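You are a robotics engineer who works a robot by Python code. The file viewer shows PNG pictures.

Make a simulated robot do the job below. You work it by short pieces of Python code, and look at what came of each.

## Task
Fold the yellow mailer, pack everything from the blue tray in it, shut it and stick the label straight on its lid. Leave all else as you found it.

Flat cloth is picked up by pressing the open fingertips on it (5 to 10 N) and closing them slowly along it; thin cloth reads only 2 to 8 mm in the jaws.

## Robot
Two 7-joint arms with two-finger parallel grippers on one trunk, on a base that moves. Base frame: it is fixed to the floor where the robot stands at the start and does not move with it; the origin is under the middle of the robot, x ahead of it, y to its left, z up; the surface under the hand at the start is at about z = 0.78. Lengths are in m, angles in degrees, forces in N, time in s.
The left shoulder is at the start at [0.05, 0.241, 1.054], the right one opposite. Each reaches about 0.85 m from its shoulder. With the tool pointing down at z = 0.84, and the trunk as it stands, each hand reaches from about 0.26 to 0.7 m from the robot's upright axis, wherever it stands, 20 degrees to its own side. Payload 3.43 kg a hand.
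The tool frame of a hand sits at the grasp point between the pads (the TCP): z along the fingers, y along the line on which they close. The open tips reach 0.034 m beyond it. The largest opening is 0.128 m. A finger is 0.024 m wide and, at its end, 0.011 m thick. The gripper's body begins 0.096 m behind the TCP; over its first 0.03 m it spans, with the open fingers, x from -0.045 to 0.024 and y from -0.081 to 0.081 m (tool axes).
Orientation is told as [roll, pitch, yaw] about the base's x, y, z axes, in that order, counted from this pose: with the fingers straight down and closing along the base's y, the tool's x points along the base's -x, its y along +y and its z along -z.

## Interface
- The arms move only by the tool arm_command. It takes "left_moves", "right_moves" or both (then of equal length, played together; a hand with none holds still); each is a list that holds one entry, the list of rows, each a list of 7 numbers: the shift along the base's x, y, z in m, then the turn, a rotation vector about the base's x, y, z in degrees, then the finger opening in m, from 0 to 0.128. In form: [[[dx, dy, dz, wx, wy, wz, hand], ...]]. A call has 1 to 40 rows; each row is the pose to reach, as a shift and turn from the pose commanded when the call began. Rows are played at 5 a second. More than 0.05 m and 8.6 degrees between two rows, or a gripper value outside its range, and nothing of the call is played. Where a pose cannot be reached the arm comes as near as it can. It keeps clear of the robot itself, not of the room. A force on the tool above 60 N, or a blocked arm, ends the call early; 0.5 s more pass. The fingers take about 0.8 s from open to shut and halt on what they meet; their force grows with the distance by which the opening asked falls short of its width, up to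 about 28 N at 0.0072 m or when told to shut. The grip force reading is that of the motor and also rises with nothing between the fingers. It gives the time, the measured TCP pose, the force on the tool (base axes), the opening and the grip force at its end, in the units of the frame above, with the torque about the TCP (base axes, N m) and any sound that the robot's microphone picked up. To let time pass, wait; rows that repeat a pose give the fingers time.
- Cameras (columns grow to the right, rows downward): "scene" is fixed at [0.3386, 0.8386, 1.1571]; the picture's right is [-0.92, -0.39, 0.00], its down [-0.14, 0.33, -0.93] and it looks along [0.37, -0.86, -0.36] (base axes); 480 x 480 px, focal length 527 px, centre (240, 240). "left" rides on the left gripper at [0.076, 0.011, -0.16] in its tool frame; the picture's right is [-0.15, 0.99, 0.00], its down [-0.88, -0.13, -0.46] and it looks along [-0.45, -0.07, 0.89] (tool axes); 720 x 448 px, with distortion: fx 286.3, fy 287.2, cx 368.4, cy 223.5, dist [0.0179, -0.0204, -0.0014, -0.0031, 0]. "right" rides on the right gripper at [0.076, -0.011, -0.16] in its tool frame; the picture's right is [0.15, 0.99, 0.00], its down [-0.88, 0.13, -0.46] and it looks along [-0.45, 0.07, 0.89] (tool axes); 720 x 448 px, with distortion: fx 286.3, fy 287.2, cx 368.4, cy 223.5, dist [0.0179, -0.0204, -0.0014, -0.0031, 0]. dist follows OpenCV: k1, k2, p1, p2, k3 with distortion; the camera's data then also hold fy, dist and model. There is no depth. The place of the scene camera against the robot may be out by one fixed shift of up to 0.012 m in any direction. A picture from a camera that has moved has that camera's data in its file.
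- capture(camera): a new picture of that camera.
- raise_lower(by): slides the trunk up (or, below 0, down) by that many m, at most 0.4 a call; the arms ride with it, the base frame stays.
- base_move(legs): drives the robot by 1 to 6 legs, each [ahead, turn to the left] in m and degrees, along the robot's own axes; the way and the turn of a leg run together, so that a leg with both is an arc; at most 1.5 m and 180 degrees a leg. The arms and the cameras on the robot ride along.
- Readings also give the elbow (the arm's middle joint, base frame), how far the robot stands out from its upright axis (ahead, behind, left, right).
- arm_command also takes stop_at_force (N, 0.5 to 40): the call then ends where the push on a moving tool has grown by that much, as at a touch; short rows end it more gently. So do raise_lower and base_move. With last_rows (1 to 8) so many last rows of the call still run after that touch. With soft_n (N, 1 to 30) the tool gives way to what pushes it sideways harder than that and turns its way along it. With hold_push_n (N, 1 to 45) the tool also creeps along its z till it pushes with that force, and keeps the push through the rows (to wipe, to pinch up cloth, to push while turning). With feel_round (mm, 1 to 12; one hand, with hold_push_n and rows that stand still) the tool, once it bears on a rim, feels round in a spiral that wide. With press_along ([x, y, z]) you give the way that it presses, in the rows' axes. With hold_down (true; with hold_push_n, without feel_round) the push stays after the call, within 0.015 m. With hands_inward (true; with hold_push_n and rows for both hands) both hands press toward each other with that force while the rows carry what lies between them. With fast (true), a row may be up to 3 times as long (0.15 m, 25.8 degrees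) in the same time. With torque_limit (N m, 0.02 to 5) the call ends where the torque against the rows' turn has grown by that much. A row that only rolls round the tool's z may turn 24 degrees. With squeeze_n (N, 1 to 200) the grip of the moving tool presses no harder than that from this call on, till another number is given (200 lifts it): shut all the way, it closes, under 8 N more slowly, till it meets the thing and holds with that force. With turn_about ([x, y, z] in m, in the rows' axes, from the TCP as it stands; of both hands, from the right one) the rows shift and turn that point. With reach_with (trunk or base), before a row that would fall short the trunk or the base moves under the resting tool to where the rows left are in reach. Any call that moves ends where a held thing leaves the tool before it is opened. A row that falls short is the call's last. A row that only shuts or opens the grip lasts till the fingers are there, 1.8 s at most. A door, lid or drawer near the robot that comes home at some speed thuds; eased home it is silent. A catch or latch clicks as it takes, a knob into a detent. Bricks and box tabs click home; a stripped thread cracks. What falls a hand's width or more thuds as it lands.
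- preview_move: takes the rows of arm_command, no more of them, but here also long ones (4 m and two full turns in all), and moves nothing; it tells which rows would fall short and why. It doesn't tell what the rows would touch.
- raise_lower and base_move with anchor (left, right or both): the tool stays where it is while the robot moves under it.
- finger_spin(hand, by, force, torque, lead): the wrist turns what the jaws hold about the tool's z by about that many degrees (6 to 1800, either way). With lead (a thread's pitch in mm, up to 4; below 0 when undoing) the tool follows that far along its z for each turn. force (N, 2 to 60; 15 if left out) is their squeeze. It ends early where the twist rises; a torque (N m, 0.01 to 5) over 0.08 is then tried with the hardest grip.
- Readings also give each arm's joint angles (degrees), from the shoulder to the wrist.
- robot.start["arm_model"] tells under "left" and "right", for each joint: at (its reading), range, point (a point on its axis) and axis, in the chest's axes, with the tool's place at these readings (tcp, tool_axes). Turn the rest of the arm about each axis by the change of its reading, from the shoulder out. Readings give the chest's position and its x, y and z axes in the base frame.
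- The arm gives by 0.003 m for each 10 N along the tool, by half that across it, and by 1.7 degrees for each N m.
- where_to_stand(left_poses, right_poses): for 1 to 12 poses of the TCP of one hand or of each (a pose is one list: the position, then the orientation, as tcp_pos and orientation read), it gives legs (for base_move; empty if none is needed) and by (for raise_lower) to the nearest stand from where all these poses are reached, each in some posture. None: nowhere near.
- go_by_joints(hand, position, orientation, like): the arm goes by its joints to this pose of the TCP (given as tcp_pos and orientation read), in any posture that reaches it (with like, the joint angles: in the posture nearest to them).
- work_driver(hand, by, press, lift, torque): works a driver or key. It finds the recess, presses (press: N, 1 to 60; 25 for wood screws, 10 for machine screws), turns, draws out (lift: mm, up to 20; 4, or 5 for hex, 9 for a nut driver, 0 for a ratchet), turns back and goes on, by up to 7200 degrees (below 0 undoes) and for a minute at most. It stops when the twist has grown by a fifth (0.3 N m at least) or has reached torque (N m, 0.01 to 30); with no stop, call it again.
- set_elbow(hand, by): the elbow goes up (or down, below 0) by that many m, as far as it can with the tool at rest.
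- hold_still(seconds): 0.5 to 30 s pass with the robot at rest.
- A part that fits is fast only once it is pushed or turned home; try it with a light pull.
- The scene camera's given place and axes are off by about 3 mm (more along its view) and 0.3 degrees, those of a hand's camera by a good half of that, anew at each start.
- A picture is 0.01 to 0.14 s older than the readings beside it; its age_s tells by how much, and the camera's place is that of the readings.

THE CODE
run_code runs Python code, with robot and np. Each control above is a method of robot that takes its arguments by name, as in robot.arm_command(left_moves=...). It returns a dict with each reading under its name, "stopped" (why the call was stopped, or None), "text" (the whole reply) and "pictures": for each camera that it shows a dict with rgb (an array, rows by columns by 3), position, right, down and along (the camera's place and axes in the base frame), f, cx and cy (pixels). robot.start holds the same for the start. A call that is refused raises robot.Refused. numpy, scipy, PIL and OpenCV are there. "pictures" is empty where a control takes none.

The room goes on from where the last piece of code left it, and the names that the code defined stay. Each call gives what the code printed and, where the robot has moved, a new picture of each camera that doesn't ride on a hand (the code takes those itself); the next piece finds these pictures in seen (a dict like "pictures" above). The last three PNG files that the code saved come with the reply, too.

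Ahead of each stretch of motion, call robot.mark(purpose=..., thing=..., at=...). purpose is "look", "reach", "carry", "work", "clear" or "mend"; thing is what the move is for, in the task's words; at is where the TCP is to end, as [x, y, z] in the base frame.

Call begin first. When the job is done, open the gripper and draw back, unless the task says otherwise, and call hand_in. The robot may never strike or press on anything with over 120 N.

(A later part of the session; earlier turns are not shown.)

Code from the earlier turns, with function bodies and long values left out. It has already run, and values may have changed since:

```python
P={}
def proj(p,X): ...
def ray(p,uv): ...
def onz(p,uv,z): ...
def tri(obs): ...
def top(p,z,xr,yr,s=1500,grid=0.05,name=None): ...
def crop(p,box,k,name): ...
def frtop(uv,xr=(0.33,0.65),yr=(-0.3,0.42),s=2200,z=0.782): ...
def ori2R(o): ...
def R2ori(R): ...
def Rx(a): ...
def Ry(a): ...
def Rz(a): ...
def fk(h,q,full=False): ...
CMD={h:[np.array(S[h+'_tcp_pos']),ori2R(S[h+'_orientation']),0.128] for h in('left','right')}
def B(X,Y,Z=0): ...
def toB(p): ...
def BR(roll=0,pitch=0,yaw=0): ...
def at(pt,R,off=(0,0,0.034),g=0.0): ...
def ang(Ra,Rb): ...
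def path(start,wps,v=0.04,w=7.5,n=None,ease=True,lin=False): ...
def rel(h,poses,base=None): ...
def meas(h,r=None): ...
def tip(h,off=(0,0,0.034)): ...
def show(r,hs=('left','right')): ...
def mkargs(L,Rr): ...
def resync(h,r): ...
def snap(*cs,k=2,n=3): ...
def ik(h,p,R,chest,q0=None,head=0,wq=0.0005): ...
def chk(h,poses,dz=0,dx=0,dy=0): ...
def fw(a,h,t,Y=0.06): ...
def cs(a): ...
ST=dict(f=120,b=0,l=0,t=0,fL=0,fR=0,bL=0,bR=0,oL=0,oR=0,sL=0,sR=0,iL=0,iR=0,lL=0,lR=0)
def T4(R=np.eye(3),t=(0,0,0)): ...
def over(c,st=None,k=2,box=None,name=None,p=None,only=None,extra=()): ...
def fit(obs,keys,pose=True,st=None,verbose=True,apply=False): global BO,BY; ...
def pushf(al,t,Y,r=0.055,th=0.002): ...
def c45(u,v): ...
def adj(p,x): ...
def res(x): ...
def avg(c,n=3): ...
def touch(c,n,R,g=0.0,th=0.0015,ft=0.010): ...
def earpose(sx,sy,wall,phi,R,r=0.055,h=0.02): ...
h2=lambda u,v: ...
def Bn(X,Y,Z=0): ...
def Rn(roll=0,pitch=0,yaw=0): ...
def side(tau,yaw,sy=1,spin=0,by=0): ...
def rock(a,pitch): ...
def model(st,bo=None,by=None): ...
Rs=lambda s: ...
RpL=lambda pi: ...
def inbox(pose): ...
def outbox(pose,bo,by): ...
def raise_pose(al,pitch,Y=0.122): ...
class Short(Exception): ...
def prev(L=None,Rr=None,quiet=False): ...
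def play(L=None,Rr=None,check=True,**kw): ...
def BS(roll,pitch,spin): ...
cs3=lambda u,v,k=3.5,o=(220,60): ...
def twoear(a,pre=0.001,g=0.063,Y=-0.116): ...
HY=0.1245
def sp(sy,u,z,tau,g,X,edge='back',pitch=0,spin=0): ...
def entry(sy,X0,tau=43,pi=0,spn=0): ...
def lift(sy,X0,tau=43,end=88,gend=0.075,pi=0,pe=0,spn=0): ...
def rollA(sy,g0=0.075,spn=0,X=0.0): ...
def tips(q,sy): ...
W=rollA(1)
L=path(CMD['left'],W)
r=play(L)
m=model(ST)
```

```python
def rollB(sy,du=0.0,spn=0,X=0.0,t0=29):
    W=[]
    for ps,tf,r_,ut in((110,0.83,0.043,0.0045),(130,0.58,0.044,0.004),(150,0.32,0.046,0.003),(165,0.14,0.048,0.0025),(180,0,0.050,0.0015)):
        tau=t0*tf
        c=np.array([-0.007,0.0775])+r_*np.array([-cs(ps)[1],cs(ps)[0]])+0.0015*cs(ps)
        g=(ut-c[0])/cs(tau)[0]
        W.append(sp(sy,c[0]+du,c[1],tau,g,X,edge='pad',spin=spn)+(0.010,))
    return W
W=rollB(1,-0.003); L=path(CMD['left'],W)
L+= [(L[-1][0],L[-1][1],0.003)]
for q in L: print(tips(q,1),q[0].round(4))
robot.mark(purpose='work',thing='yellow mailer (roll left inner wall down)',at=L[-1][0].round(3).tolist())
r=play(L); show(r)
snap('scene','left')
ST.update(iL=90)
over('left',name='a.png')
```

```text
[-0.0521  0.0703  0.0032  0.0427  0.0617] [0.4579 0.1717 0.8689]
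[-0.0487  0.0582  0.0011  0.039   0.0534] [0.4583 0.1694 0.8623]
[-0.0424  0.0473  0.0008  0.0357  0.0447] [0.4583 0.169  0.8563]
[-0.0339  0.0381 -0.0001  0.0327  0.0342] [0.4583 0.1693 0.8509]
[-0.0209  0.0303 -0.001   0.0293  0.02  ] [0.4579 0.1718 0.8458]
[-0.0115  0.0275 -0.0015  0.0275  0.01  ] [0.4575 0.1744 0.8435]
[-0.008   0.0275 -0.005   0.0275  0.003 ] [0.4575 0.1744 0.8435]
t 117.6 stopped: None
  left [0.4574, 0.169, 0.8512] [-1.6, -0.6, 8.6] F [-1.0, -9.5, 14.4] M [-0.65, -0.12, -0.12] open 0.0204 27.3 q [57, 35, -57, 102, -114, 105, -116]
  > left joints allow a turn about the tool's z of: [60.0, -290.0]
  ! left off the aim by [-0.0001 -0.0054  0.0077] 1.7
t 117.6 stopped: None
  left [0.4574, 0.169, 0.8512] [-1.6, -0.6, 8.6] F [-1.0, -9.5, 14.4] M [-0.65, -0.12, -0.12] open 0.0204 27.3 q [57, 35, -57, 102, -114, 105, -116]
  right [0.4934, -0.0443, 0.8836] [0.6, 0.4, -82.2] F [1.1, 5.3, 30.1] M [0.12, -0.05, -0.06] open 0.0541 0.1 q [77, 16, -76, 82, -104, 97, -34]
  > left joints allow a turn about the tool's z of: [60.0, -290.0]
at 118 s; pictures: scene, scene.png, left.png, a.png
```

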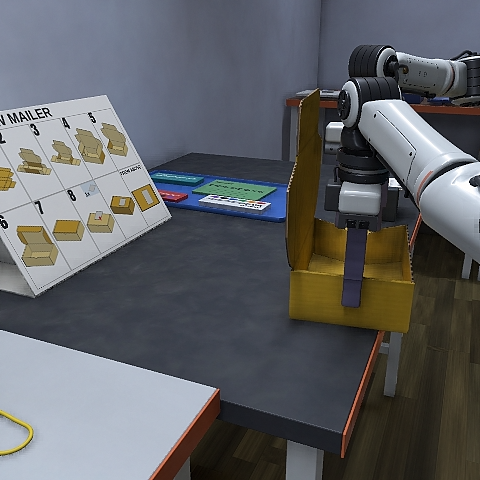

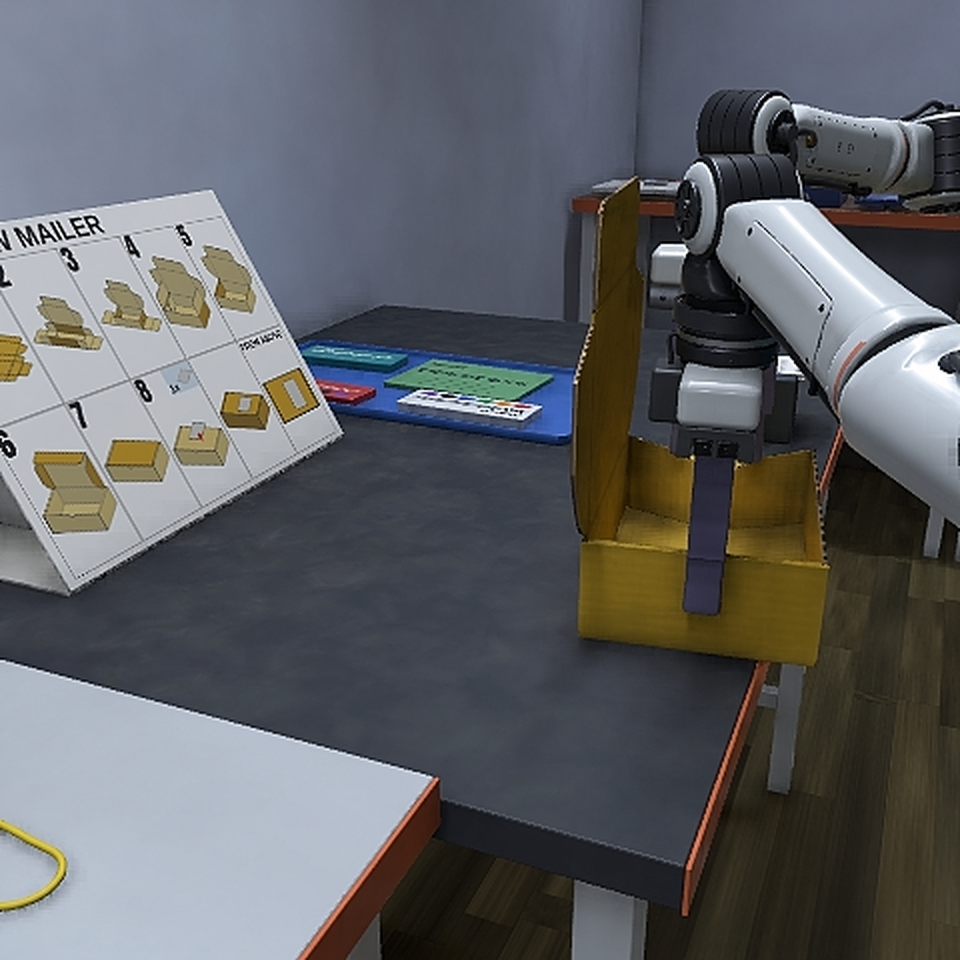

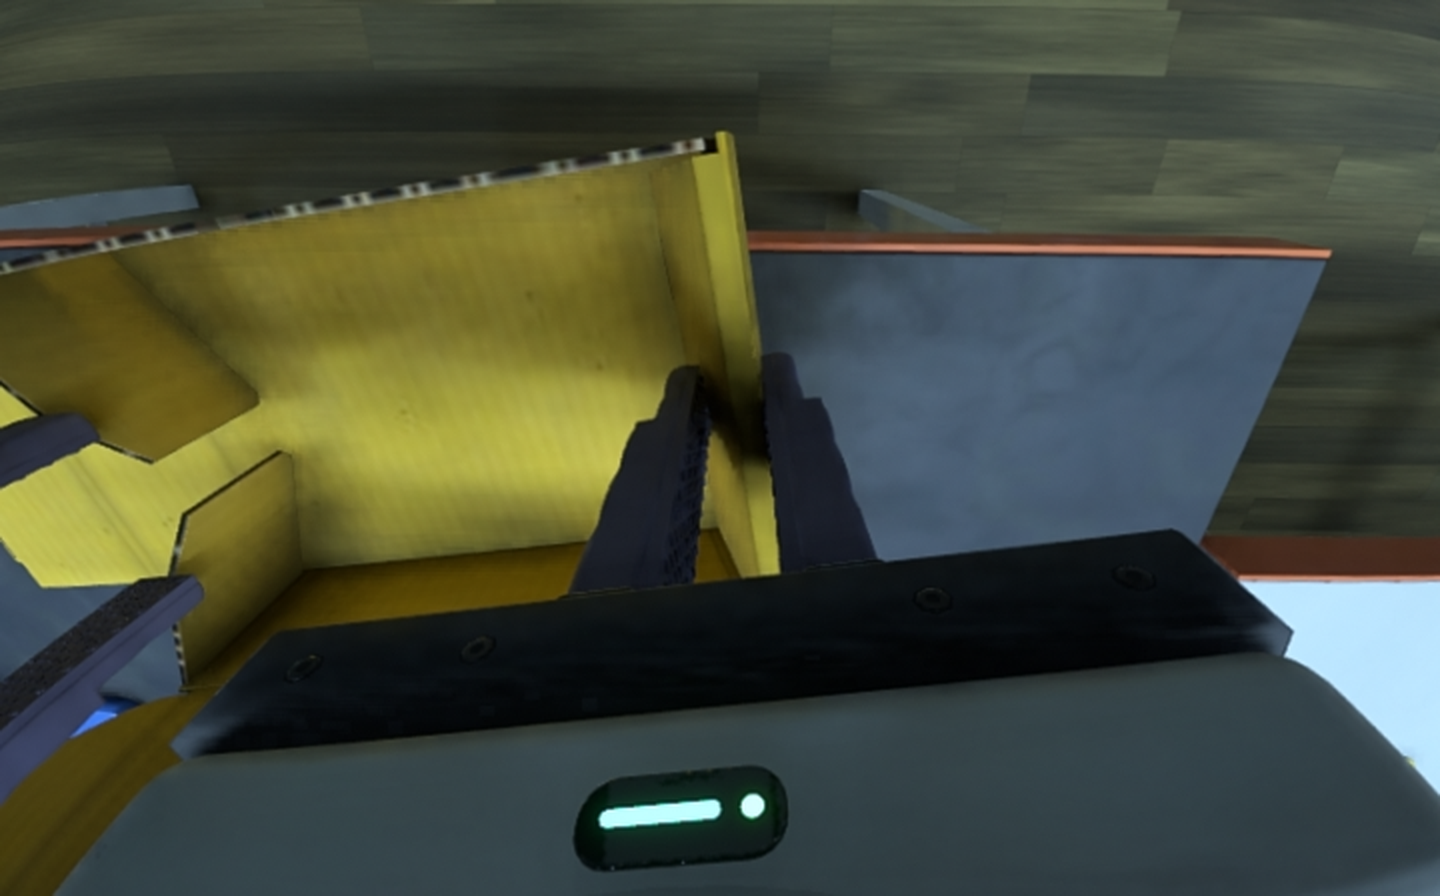

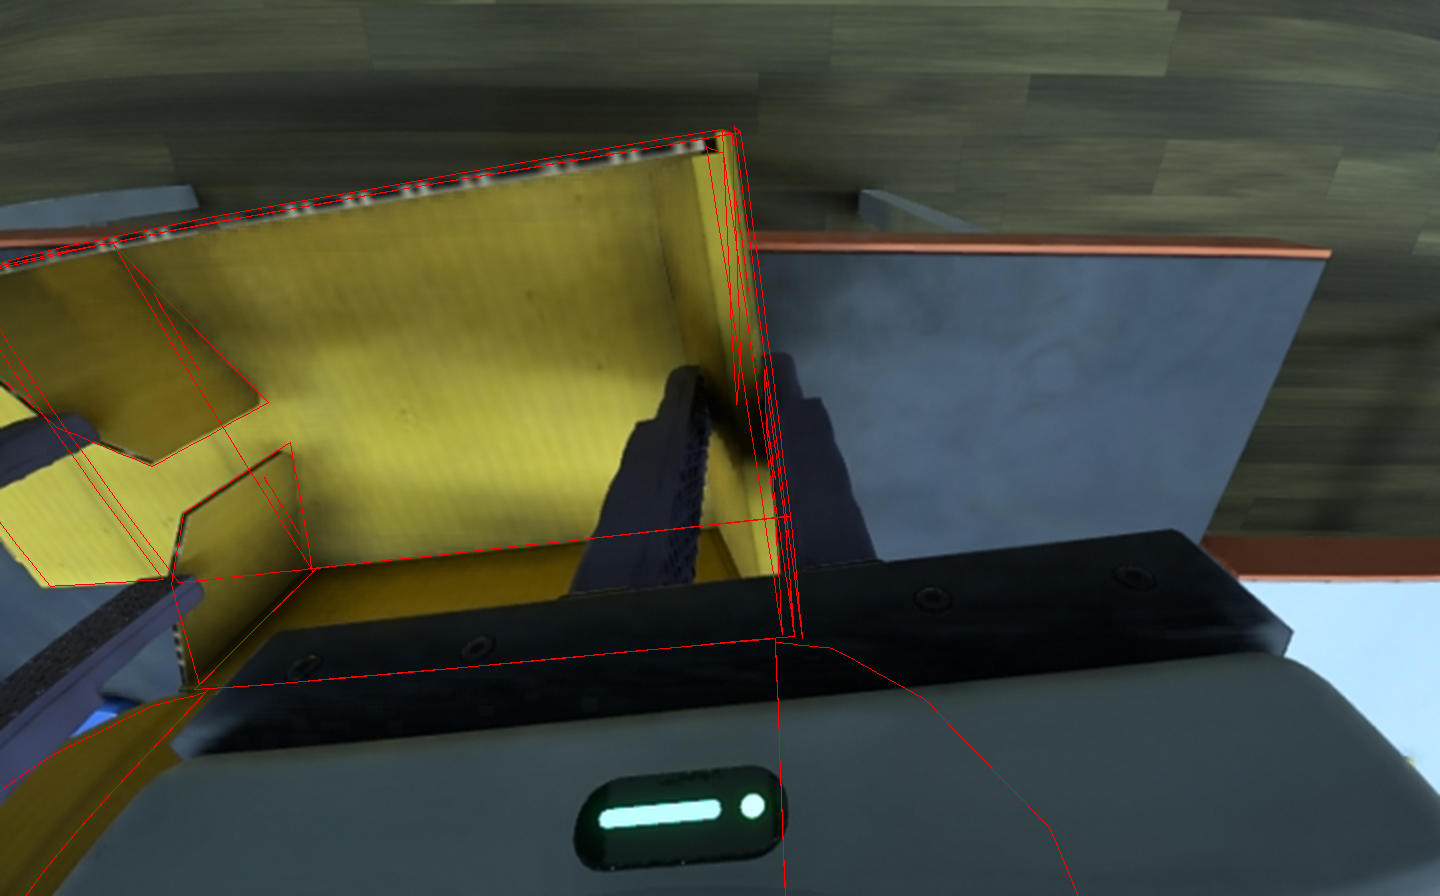

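```python
crop(P['left'],(290,50,410,300),4,'c.png')
for uv in [(650,170),(683,345),(715,530)]:
    print(toB(onz(P['left'],np.array(uv)/2-0.5,0.7835)).round(4))
for uv in [(694,156),(725,152),(735,133),(741,574)]:
    print(toB(onz(P['left'],np.array(uv)/2-0.5,0.782+0.079)).round(4))
print(r['text'])
```

```text
[-0.0746  0.0906  0.0015]
[-0.0097  0.0897  0.0015]
[0.0837 0.0871 0.0015]
[-0.077   0.1144  0.079 ]
[-0.0768  0.1217  0.079 ]
[-0.0802  0.1246  0.079 ]
[0.0477 0.1069 0.079 ]
time: 117.6
left_tcp_pos: [0.4574, 0.169, 0.8512]
left_orientation: [-1.6, -0.6, 8.6]
left_contact_force: [-1.0, -9.5, 14.4]
left_moment: [-0.65, -0.12, -0.12]
left_opening: 0.0204
left_finger_force: 27.3
left_joint angles: [56.8, 34.8, -57.1, 101.6, -114.3, 104.6, -115.9]
left_elbow: [0.2771, 0.4028, 1.0102]
right_tcp_pos: [0.4934, -0.0443, 0.8836]
right_orientation: [0.6, 0.4, -82.2]
right_contact_force: [1.1, 5.3, 30.1]
right_still pressing with: 30
right_moment: [0.12, -0.05, -0.06]
right_opening: 0.0541
right_finger_force: 0.1
right_joint angles: [77.0, 15.6, -76.5, 82.1, -104.0, 97.4, -33.8]
right_elbow: [0.3473, -0.3063, 1.0834]
left joints allow a turn about the tool's z of: [60.0, -290.0]
trunk travel left (down, up): [-0.318, 0.083]
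robot x, y, heading: [0.0009, 0.0013, 0.2]
stands out: [0.561, 0.28, 0.476, 0.372]
chest position: [-0.0029, -0.001, 1.1471]
chest axes: [[1.0, -0.0001, 0.0036], [0.0001, 1.0, 0.0004], [-0.0036, -0.0004, 1.0]]
at 118 s; pictures: c.png
```

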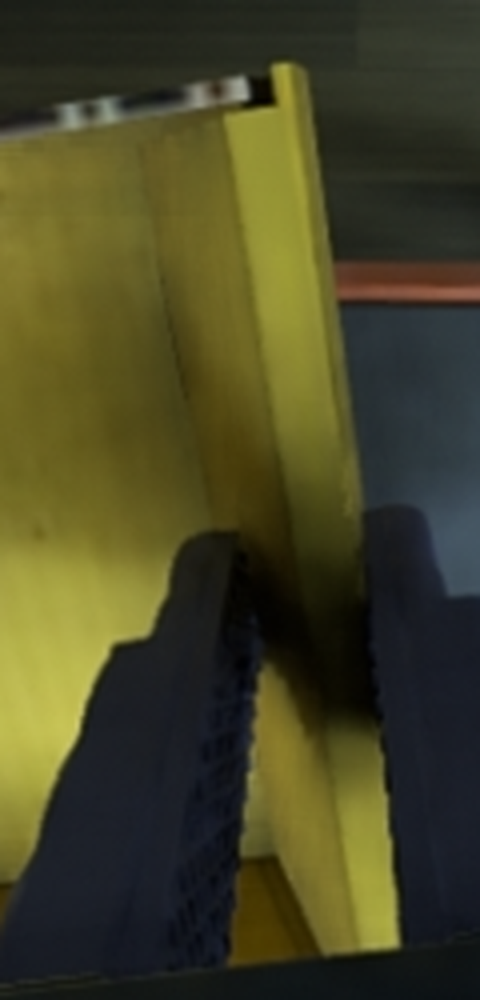

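```python
p,R,g=CMD['left']
L=[(p+[0,0,dz],R,0.0) for dz in(0.003,0.006,0.009,0.012,0.012,0.012)]
robot.mark(purpose='work',thing='yellow mailer (press left inner wall out against the ears)',at=L[-1][0].round(3).tolist())
r=play(L); show(r)
snap('scene','left')
```

```text
t 118.9 stopped: None
  left [0.457, 0.1685, 0.8543] [-1.3, -0.6, 8.6] F [4.2, -11.5, -3.6] M [-0.54, -0.19, 0.09] open 0.019 23.2 q [62, 37, -64, 102, -110, 101, -114]
  > left joints allow a turn about the tool's z of: [60.0, -290.0]
  ! left off the aim by [-0.0005 -0.0059 -0.0012] 1.5
t 118.9 stopped: None
  left [0.457, 0.1685, 0.8543] [-1.3, -0.6, 8.6] F [4.2, -11.5, -3.6] M [-0.54, -0.19, 0.09] open 0.019 23.2 q [62, 37, -64, 102, -110, 101, -114]
  right [0.4935, -0.0448, 0.8838] [0.3, 0.2, -82.1] F [-1.8, 3.7, 30.4] M [0.13, -0.11, 0.0] open 0.054 0.1 q [77, 16, -76, 82, -104, 98, -34]
  > left joints allow a turn about the tool's z of: [60.0, -290.0]
at 119 s; pictures: scene, scene.png, left.png
```

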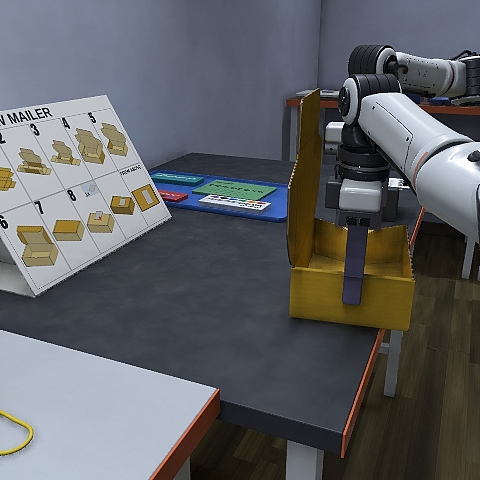

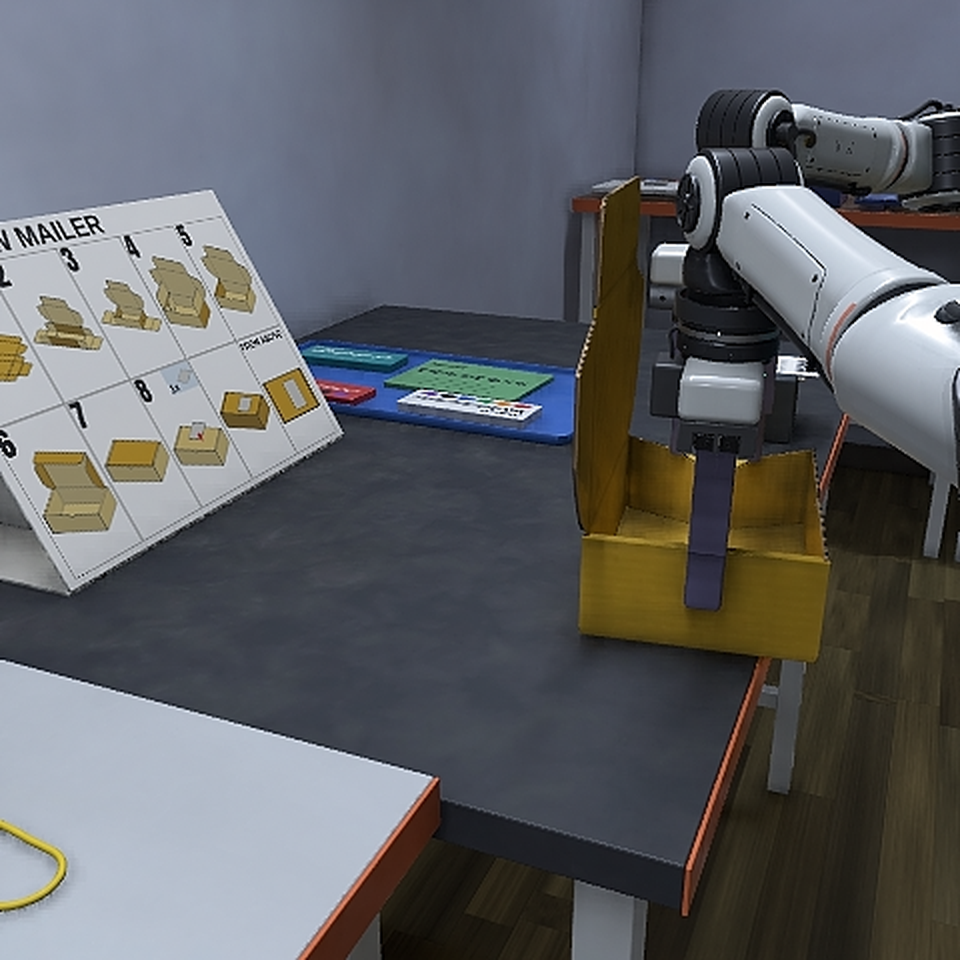

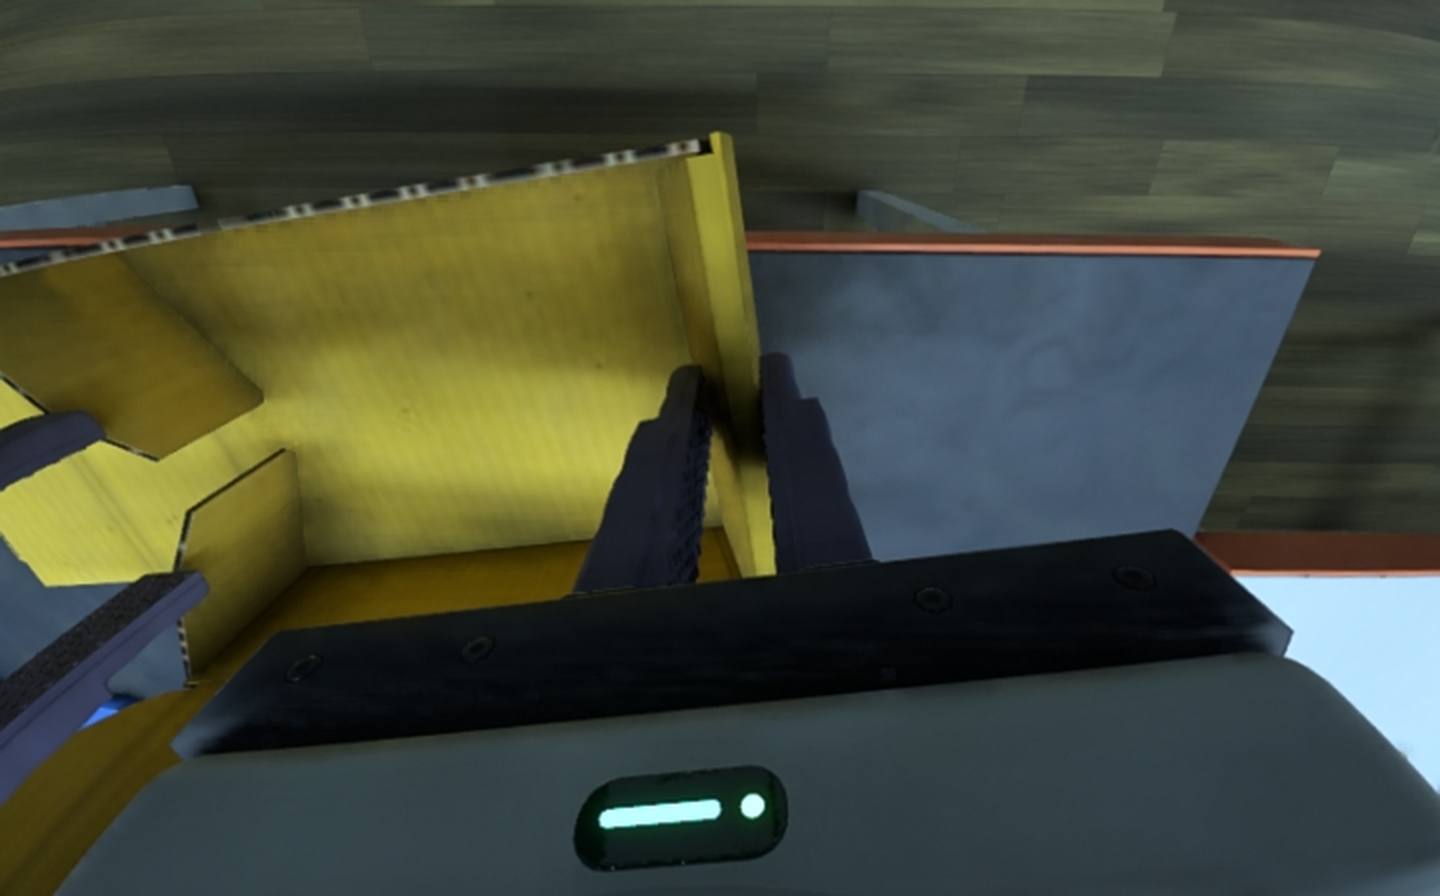

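```python
def pin(sy,uc,z,g,X=0.0,spn=0): return at(B(X,sy*(HY+uc),z),BS(0,0,sy*spn),(0,0,0.034),g)
L=[pin(1,-0.011,0.037,0.034),pin(1,-0.016,0.033,0.041),pin(1,-0.020,0.022,0.041),pin(1,-0.021,0.012,0.041),pin(1,-0.021,0.008,0.041),
   pin(1,-0.020,0.008,0.031),pin(1,-0.016,0.008,0.021),pin(1,-0.012,0.008,0.011),pin(1,-0.008,0.008,0.0),pin(1,-0.007,0.008,0.0),pin(1,-0.007,0.008,0.0)]
robot.mark(purpose='work',thing='yellow mailer (press the foot of the left inner wall out into its slots)',at=L[-1][0].round(3).tolist())
r=play(L); show(r)
snap('scene','left')
```

```text
t 121.7 stopped: None
  left [0.4567, 0.1722, 0.8265] [-0.2, -0.4, 8.8] F [3.3, -4.6, 3.5] M [0.06, 0.23, -0.14] open 0.0084 28.2 q [60, 37, -66, 100, -113, 98, -114]
  > left joints allow a turn about the tool's z of: [60.0, -290.0]
  ! left off the aim by [-0.0009 -0.0017  0.0025] 0.4
t 121.7 stopped: None
  left [0.4567, 0.1722, 0.8265] [-0.2, -0.4, 8.8] F [3.3, -4.6, 3.5] M [0.06, 0.23, -0.14] open 0.0084 28.2 q [60, 37, -66, 100, -113, 98, -114]
  right [0.4929, -0.0443, 0.8837] [0.3, 0.3, -82.1] F [-1.3, 5.0, 30.1] M [0.13, -0.1, -0.01] open 0.0543 0.0 q [77, 16, -77, 82, -104, 97, -34]
  > left joints allow a turn about the tool's z of: [60.0, -290.0]
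at 122 s; pictures: scene, scene.png, left.png
```

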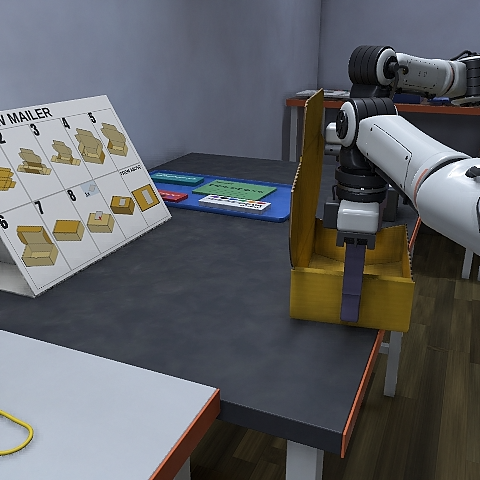

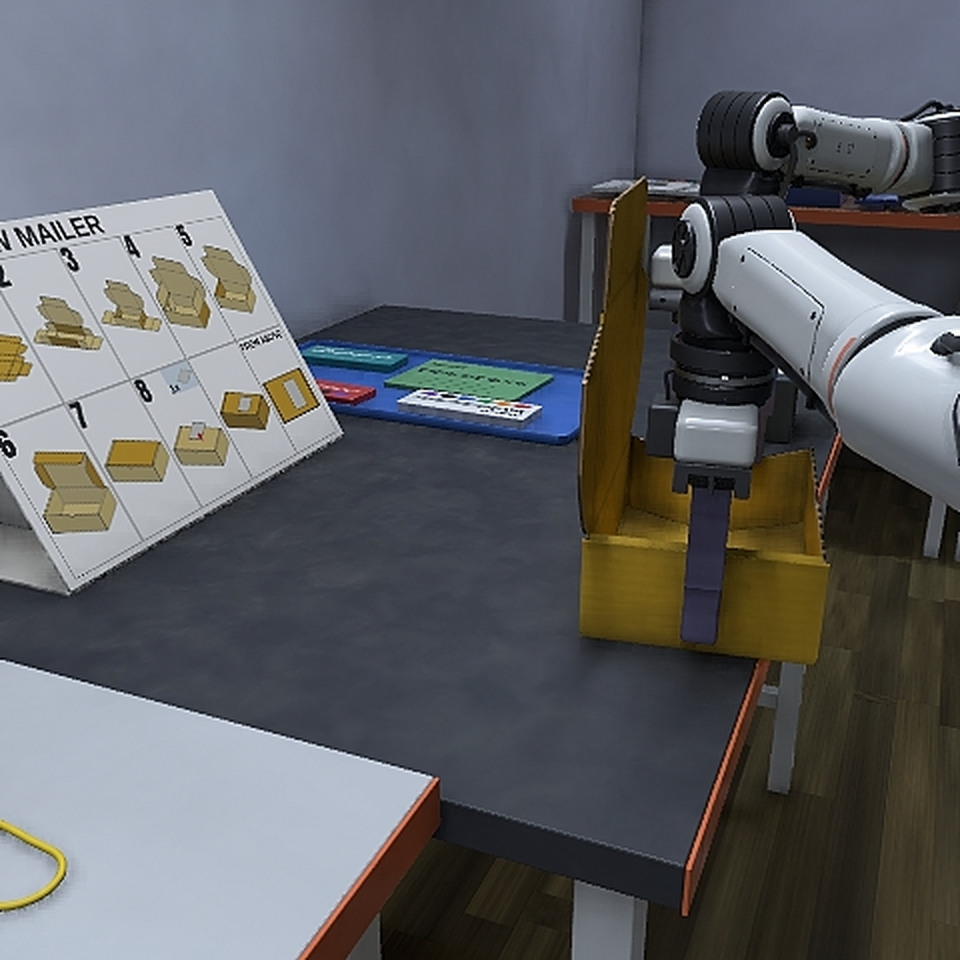

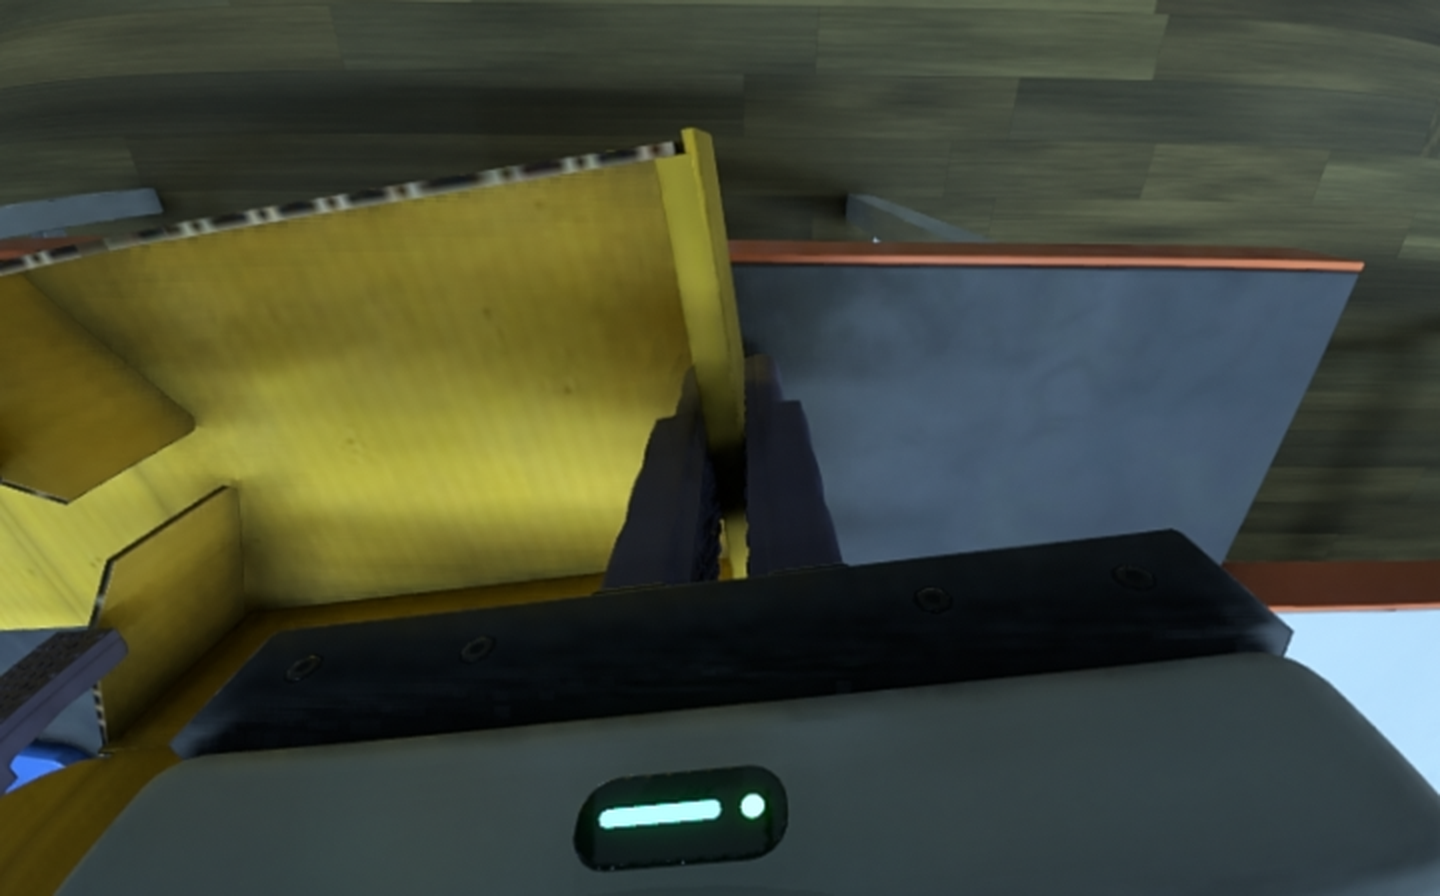

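```python
p,R,g=CMD['left']
L=[(p+[0,-0.001,-dz],R,0.0) for dz in(0.003,0.007,0.011,0.015,0.018,0.020,0.020)]
robot.mark(purpose='work',thing='yellow mailer (press left tabs down into their slots)',at=(p+[0,0,-0.005]).round(3).tolist())
r=play(L,squeeze_n=20); show(r)
snap('scene','left')
```

```text
t 123.3 stopped: None
  left [0.4567, 0.1718, 0.8179] [-0.1, -1.2, 8.8] F [-1.5, -0.9, 25.1] M [0.31, 0.0, 0.0] open 0.0092 17.6 q [60, 37, -67, 100, -114, 97, -114]
  > left joints allow a turn about the tool's z of: [60.0, -300.0]
  ! left off the aim by [-0.0009 -0.0011  0.0139] 1.2
t 123.3 stopped: None
  left [0.4567, 0.1718, 0.8179] [-0.1, -1.2, 8.8] F [-1.5, -0.9, 25.1] M [0.31, 0.0, 0.0] open 0.0092 17.6 q [60, 37, -67, 100, -114, 97, -114]
  right [0.4927, -0.0444, 0.8836] [0.6, 0.2, -82.1] F [-0.7, 4.6, 29.7] M [0.09, -0.1, 0.01] open 0.0544 0.1 q [77, 16, -77, 82, -104, 97, -34]
  > left joints allow a turn about the tool's z of: [60.0, -300.0]
at 123 s; pictures: scene, scene.png, left.png
```

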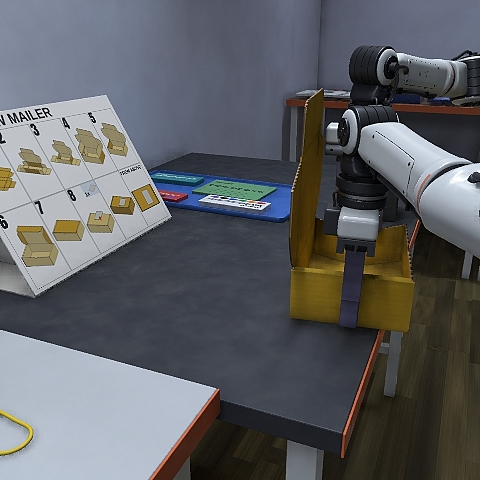

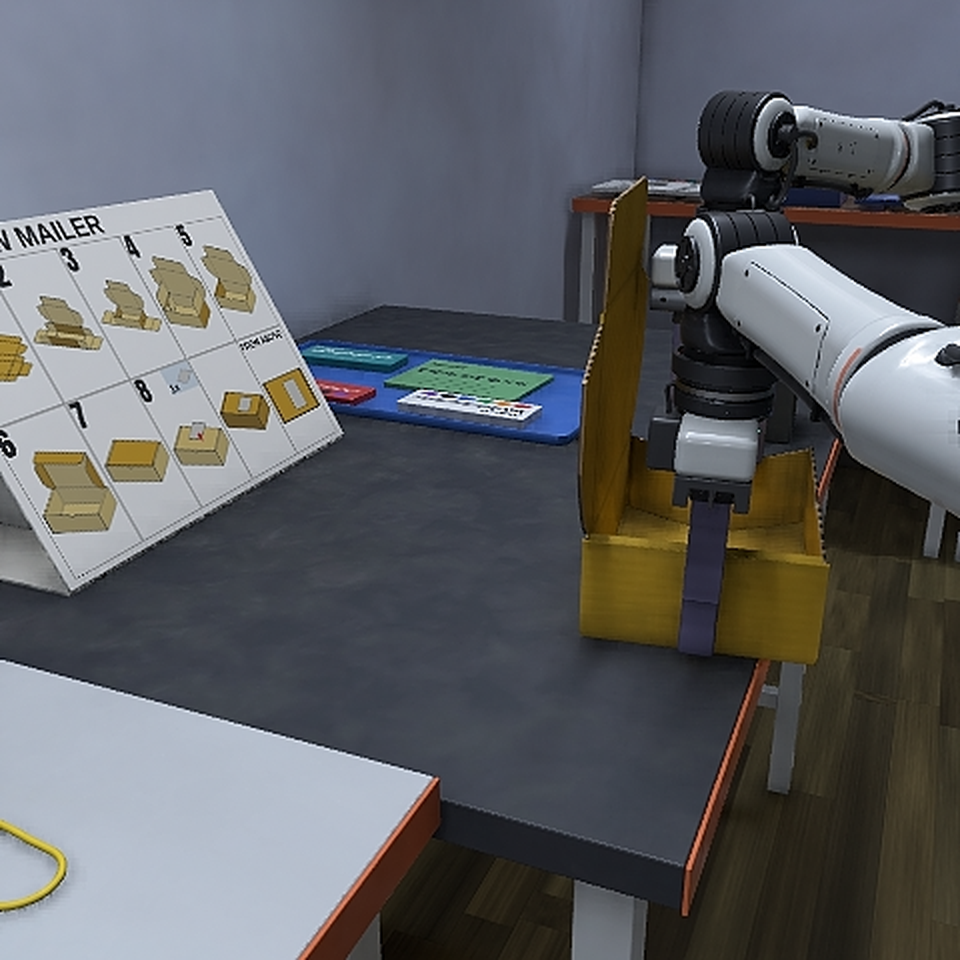

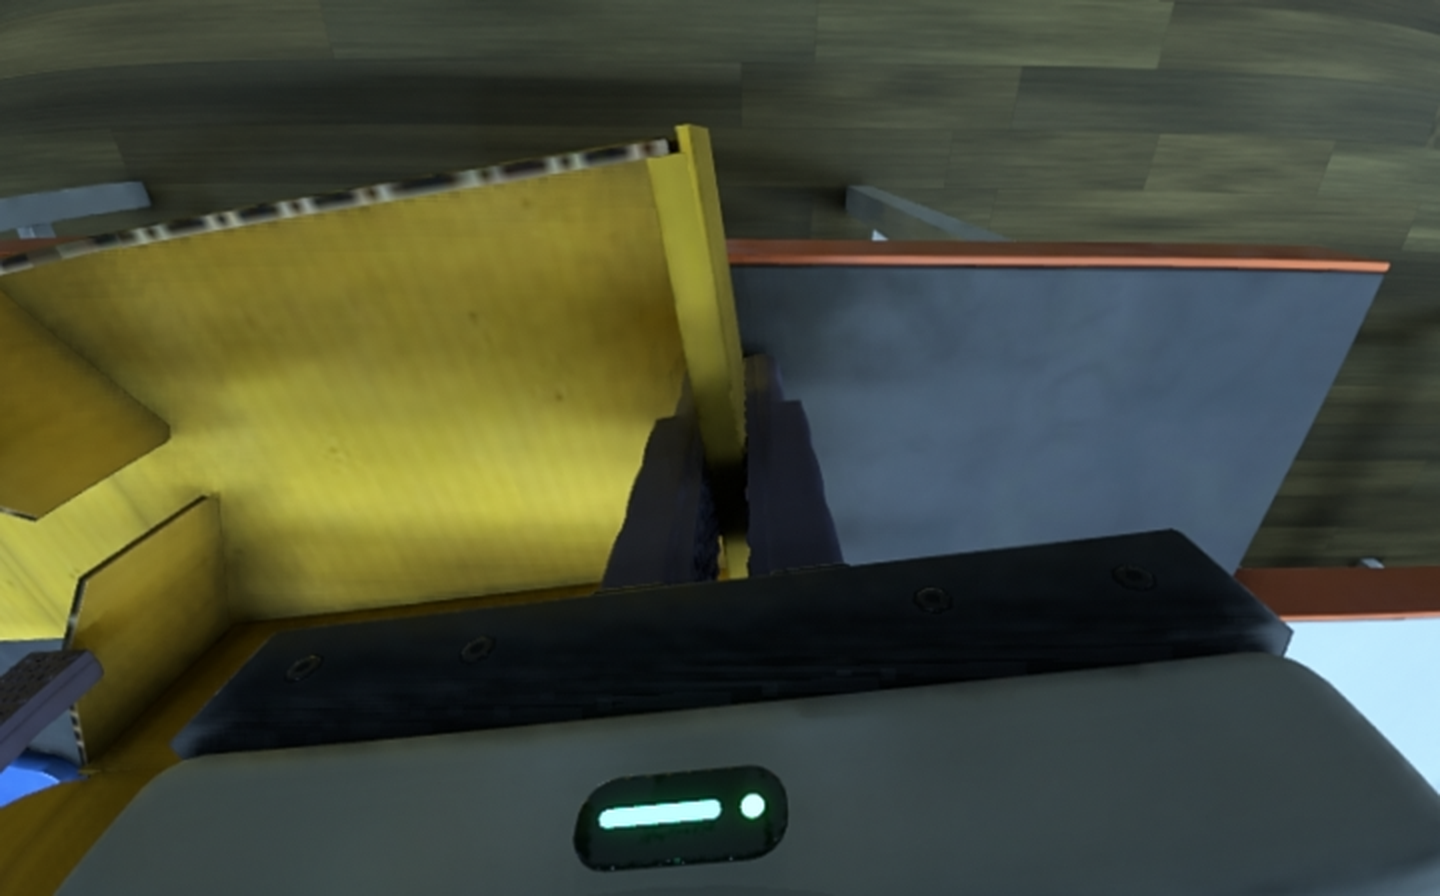

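```python
print(r['text']); print([k for k in r.keys()])
p=avg('scene',8); P['scene']=p
crop(p,(280,250,425,340),8,'a.png')
crop(P['left'],(300,50,400,300),4,'b.png')
```

```text
time: 123.3
left_tcp_pos: [0.4567, 0.1718, 0.8179]
left_orientation: [-0.1, -1.2, 8.8]
left_contact_force: [-1.5, -0.9, 25.1]
left_moment: [0.31, 0.0, 0.0]
left_opening: 0.0092
left_finger_force: 17.6
left_joint angles: [59.5, 36.7, -67.2, 99.9, -114.1, 96.7, -114.5]
left_elbow: [0.2764, 0.4094, 1.0224]
right_tcp_pos: [0.4927, -0.0444, 0.8836]
right_orientation: [0.6, 0.2, -82.1]
right_contact_force: [-0.7, 4.6, 29.7]
right_still pressing with: 30
right_moment: [0.09, -0.1, 0.01]
right_opening: 0.0544
right_finger_force: 0.1
right_joint angles: [76.8, 15.5, -76.7, 82.0, -104.1, 97.3, -33.9]
right_elbow: [0.3454, -0.3052, 1.0816]
left joints allow a turn about the tool's z of: [60.0, -300.0]
trunk travel left (down, up): [-0.318, 0.083]
robot x, y, heading: [0.0009, 0.0014, 0.2]
stands out: [0.56, 0.28, 0.482, 0.372]
chest position: [-0.0039, -0.0002, 1.146]
chest axes: [[1.0, 0.0, 0.0045], [0.0, 1.0, 0.0001], [-0.0045, -0.0001, 1.0]]
['stopped', 'text', 'time', 'left_tcp_pos', 'left_orientation', 'left_contact_force', 'left_moment', 'left_opening', 'left_finger_force', 'left_joint angles', 'left_elbow', 'right_tcp_pos', 'right_orientation', 'right_contact_force', 'right_still pressing with', 'right_moment', 'right_opening', 'right_finger_force', 'right_joint angles', 'right_elbow', "left joints allow a turn about the tool's z of", 'trunk travel left (down, up)', 'robot x, y, heading', 'stands out', 'chest position', 'chest axes', 'pictures']
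at 123 s; pictures: a.png, b.png
```

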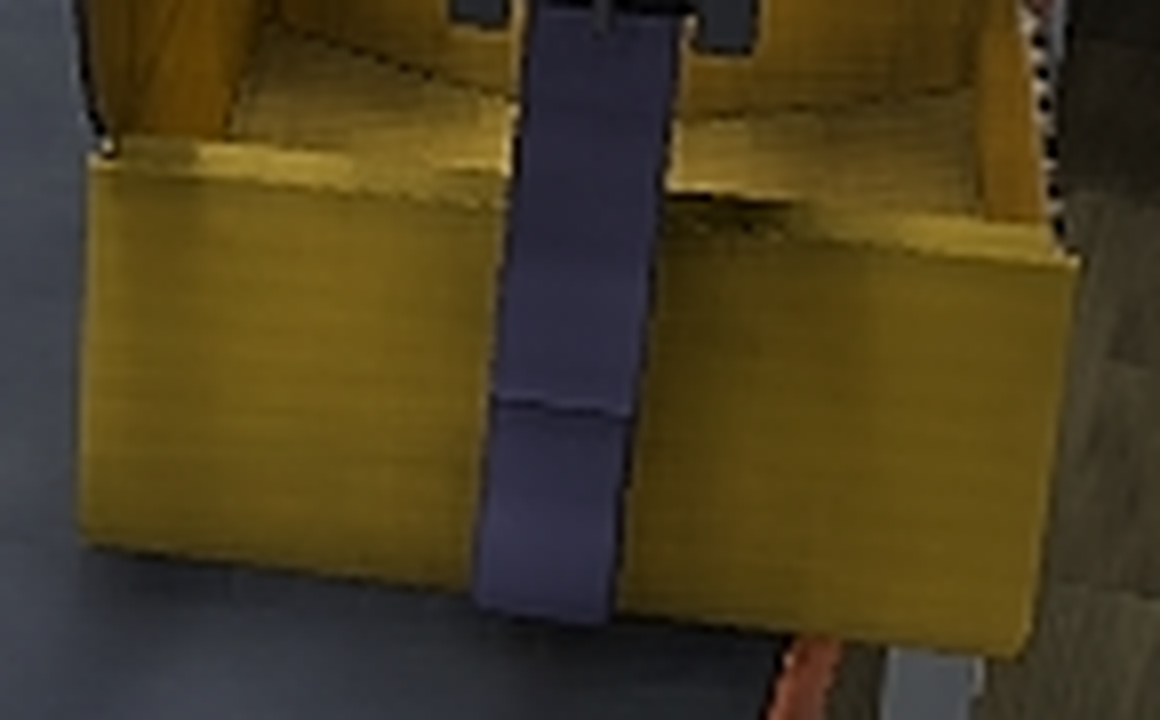

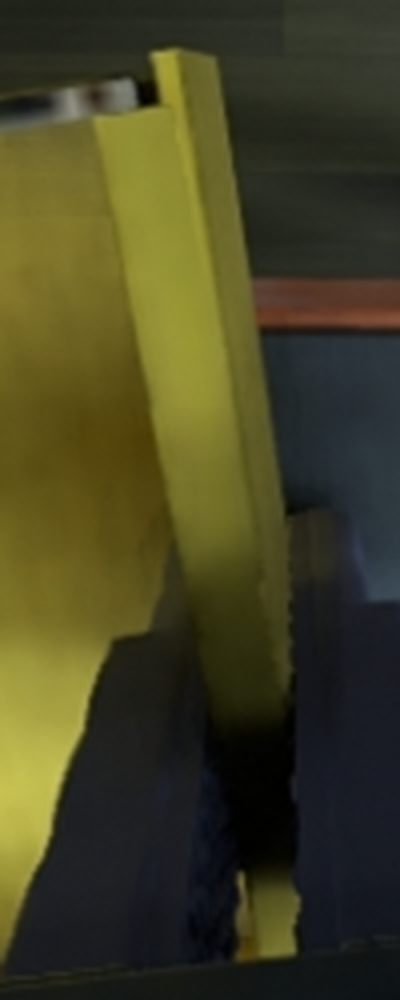

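```python
LOG=[]
pm,Rm=meas('left',r); uc=toB(pm)[1]-HY; print('uc',uc,toB(pm))
def pin2(sy,uc,ztip,g,tau,X=0.0,spn=0):
    # tool leaned by tau about the point of its axis that is level with the wall's top
    R=BS(-sy*tau,0,sy*spn); return at(B(X,sy*(HY+uc),0.0775),R,(0,0,0.034-(0.0775-ztip)),g)
L=[pin2(1,uc,-0.002,0.018,0),pin2(1,uc,0.008,0.018,-1),pin2(1,uc,0.015,0.018,-3),pin2(1,uc,0.016,0.0,-4),pin2(1,uc,0.015,0.0,-5),pin2(1,uc,0.012,0.0,-5)]
L+=[pin2(1,uc,z,0.0,-5) for z in(0.008,0.004,0.0,-0.004,-0.007,-0.007)]
robot.mark(purpose='work',thing='yellow mailer (press left tabs out and down into their slots)',at=pin2(1,uc,0.008,0,-4)[0].round(3).tolist())
r=play(L,squeeze_n=200); LOG.append(r['text'])
snap('scene','left')
```

```text
uc -0.008917610088547537 [-0.00117406  0.11558239  0.0359    ]
t 125.7 stopped: None
  left [0.456, 0.1713, 0.8238] [1.1, -0.4, 8.5] F [-5.3, -5.6, 25.1] M [-1.82, -0.03, 0.1] open 0.0093 27.6 q [61, 36, -68, 99, -113, 98, -114]
  > left joints allow a turn about the tool's z of: [60.0, -290.0]
  ! left off the aim by [-0.0012 -0.005   0.0146] 3.9
at 126 s; pictures: scene, scene.png, left.png
```

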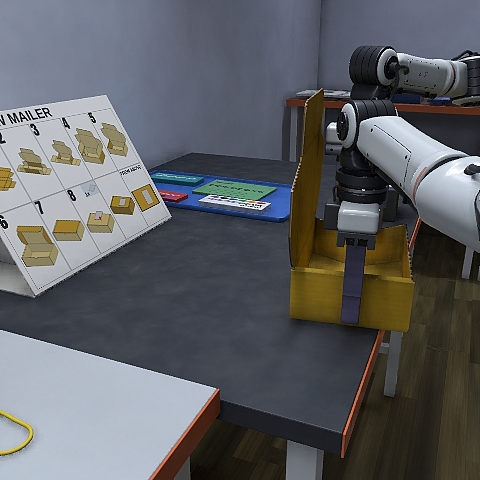

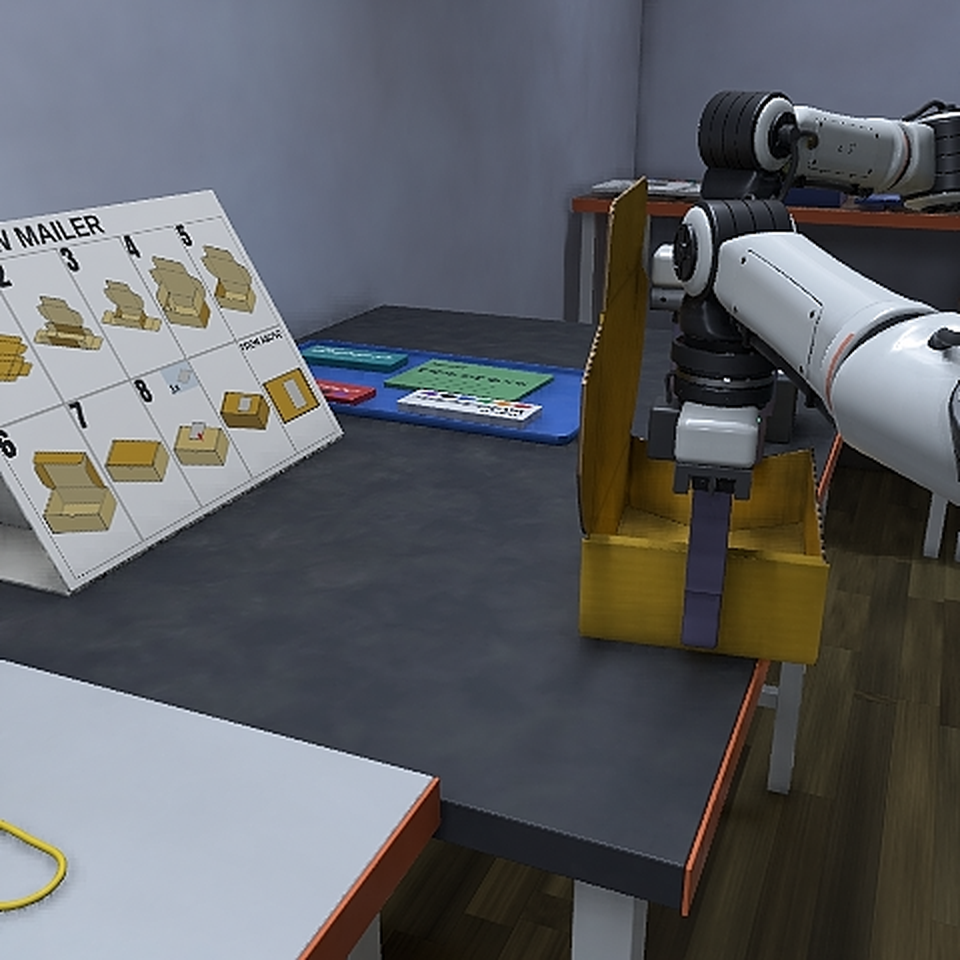

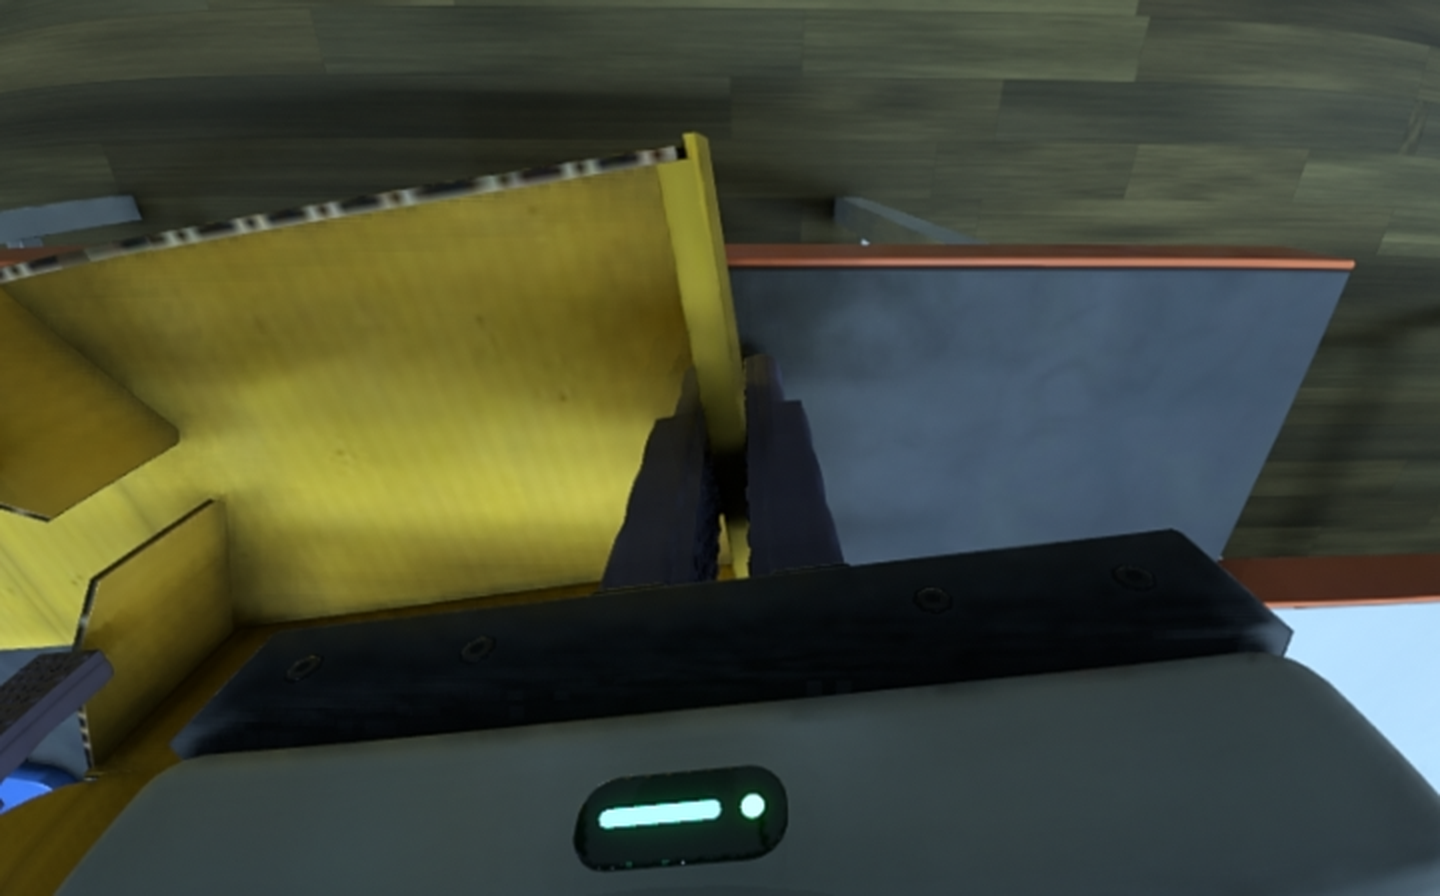

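```python
L=[pin2(1,uc,0.004,0.024,-2),pin2(1,uc,0.012,0.024,0),pin2(1,uc,0.030,0.024,0),pin2(1,uc,0.058,0.024,0),pin2(1,uc,0.080,0.024,0),pin2(1,uc-0.008,0.088,0.024,0),pin2(1,uc-0.020,0.087,0.024,0)]
robot.mark(purpose='reach',thing='yellow mailer (top of the left wall)',at=L[-1][0].round(3).tolist())
r=play(L); LOG.append(r['text'])
snap('scene','left')
crop(P['left'],(330,60,450,300),4,'b.png')
```

```text
t 127.5 stopped: None
  left [0.4602, 0.153, 0.9034] [-0.1, -0.2, 8.9] F [0.1, -0.7, -1.1] M [0.02, 0.01, 0.02] open 0.0242 0.0 q [73, 35, -70, 100, -102, 102, -109]
  > left joints allow a turn about the tool's z of: [60.0, -280.0]
at 128 s; pictures: scene, scene.png, left.png, b.png
```

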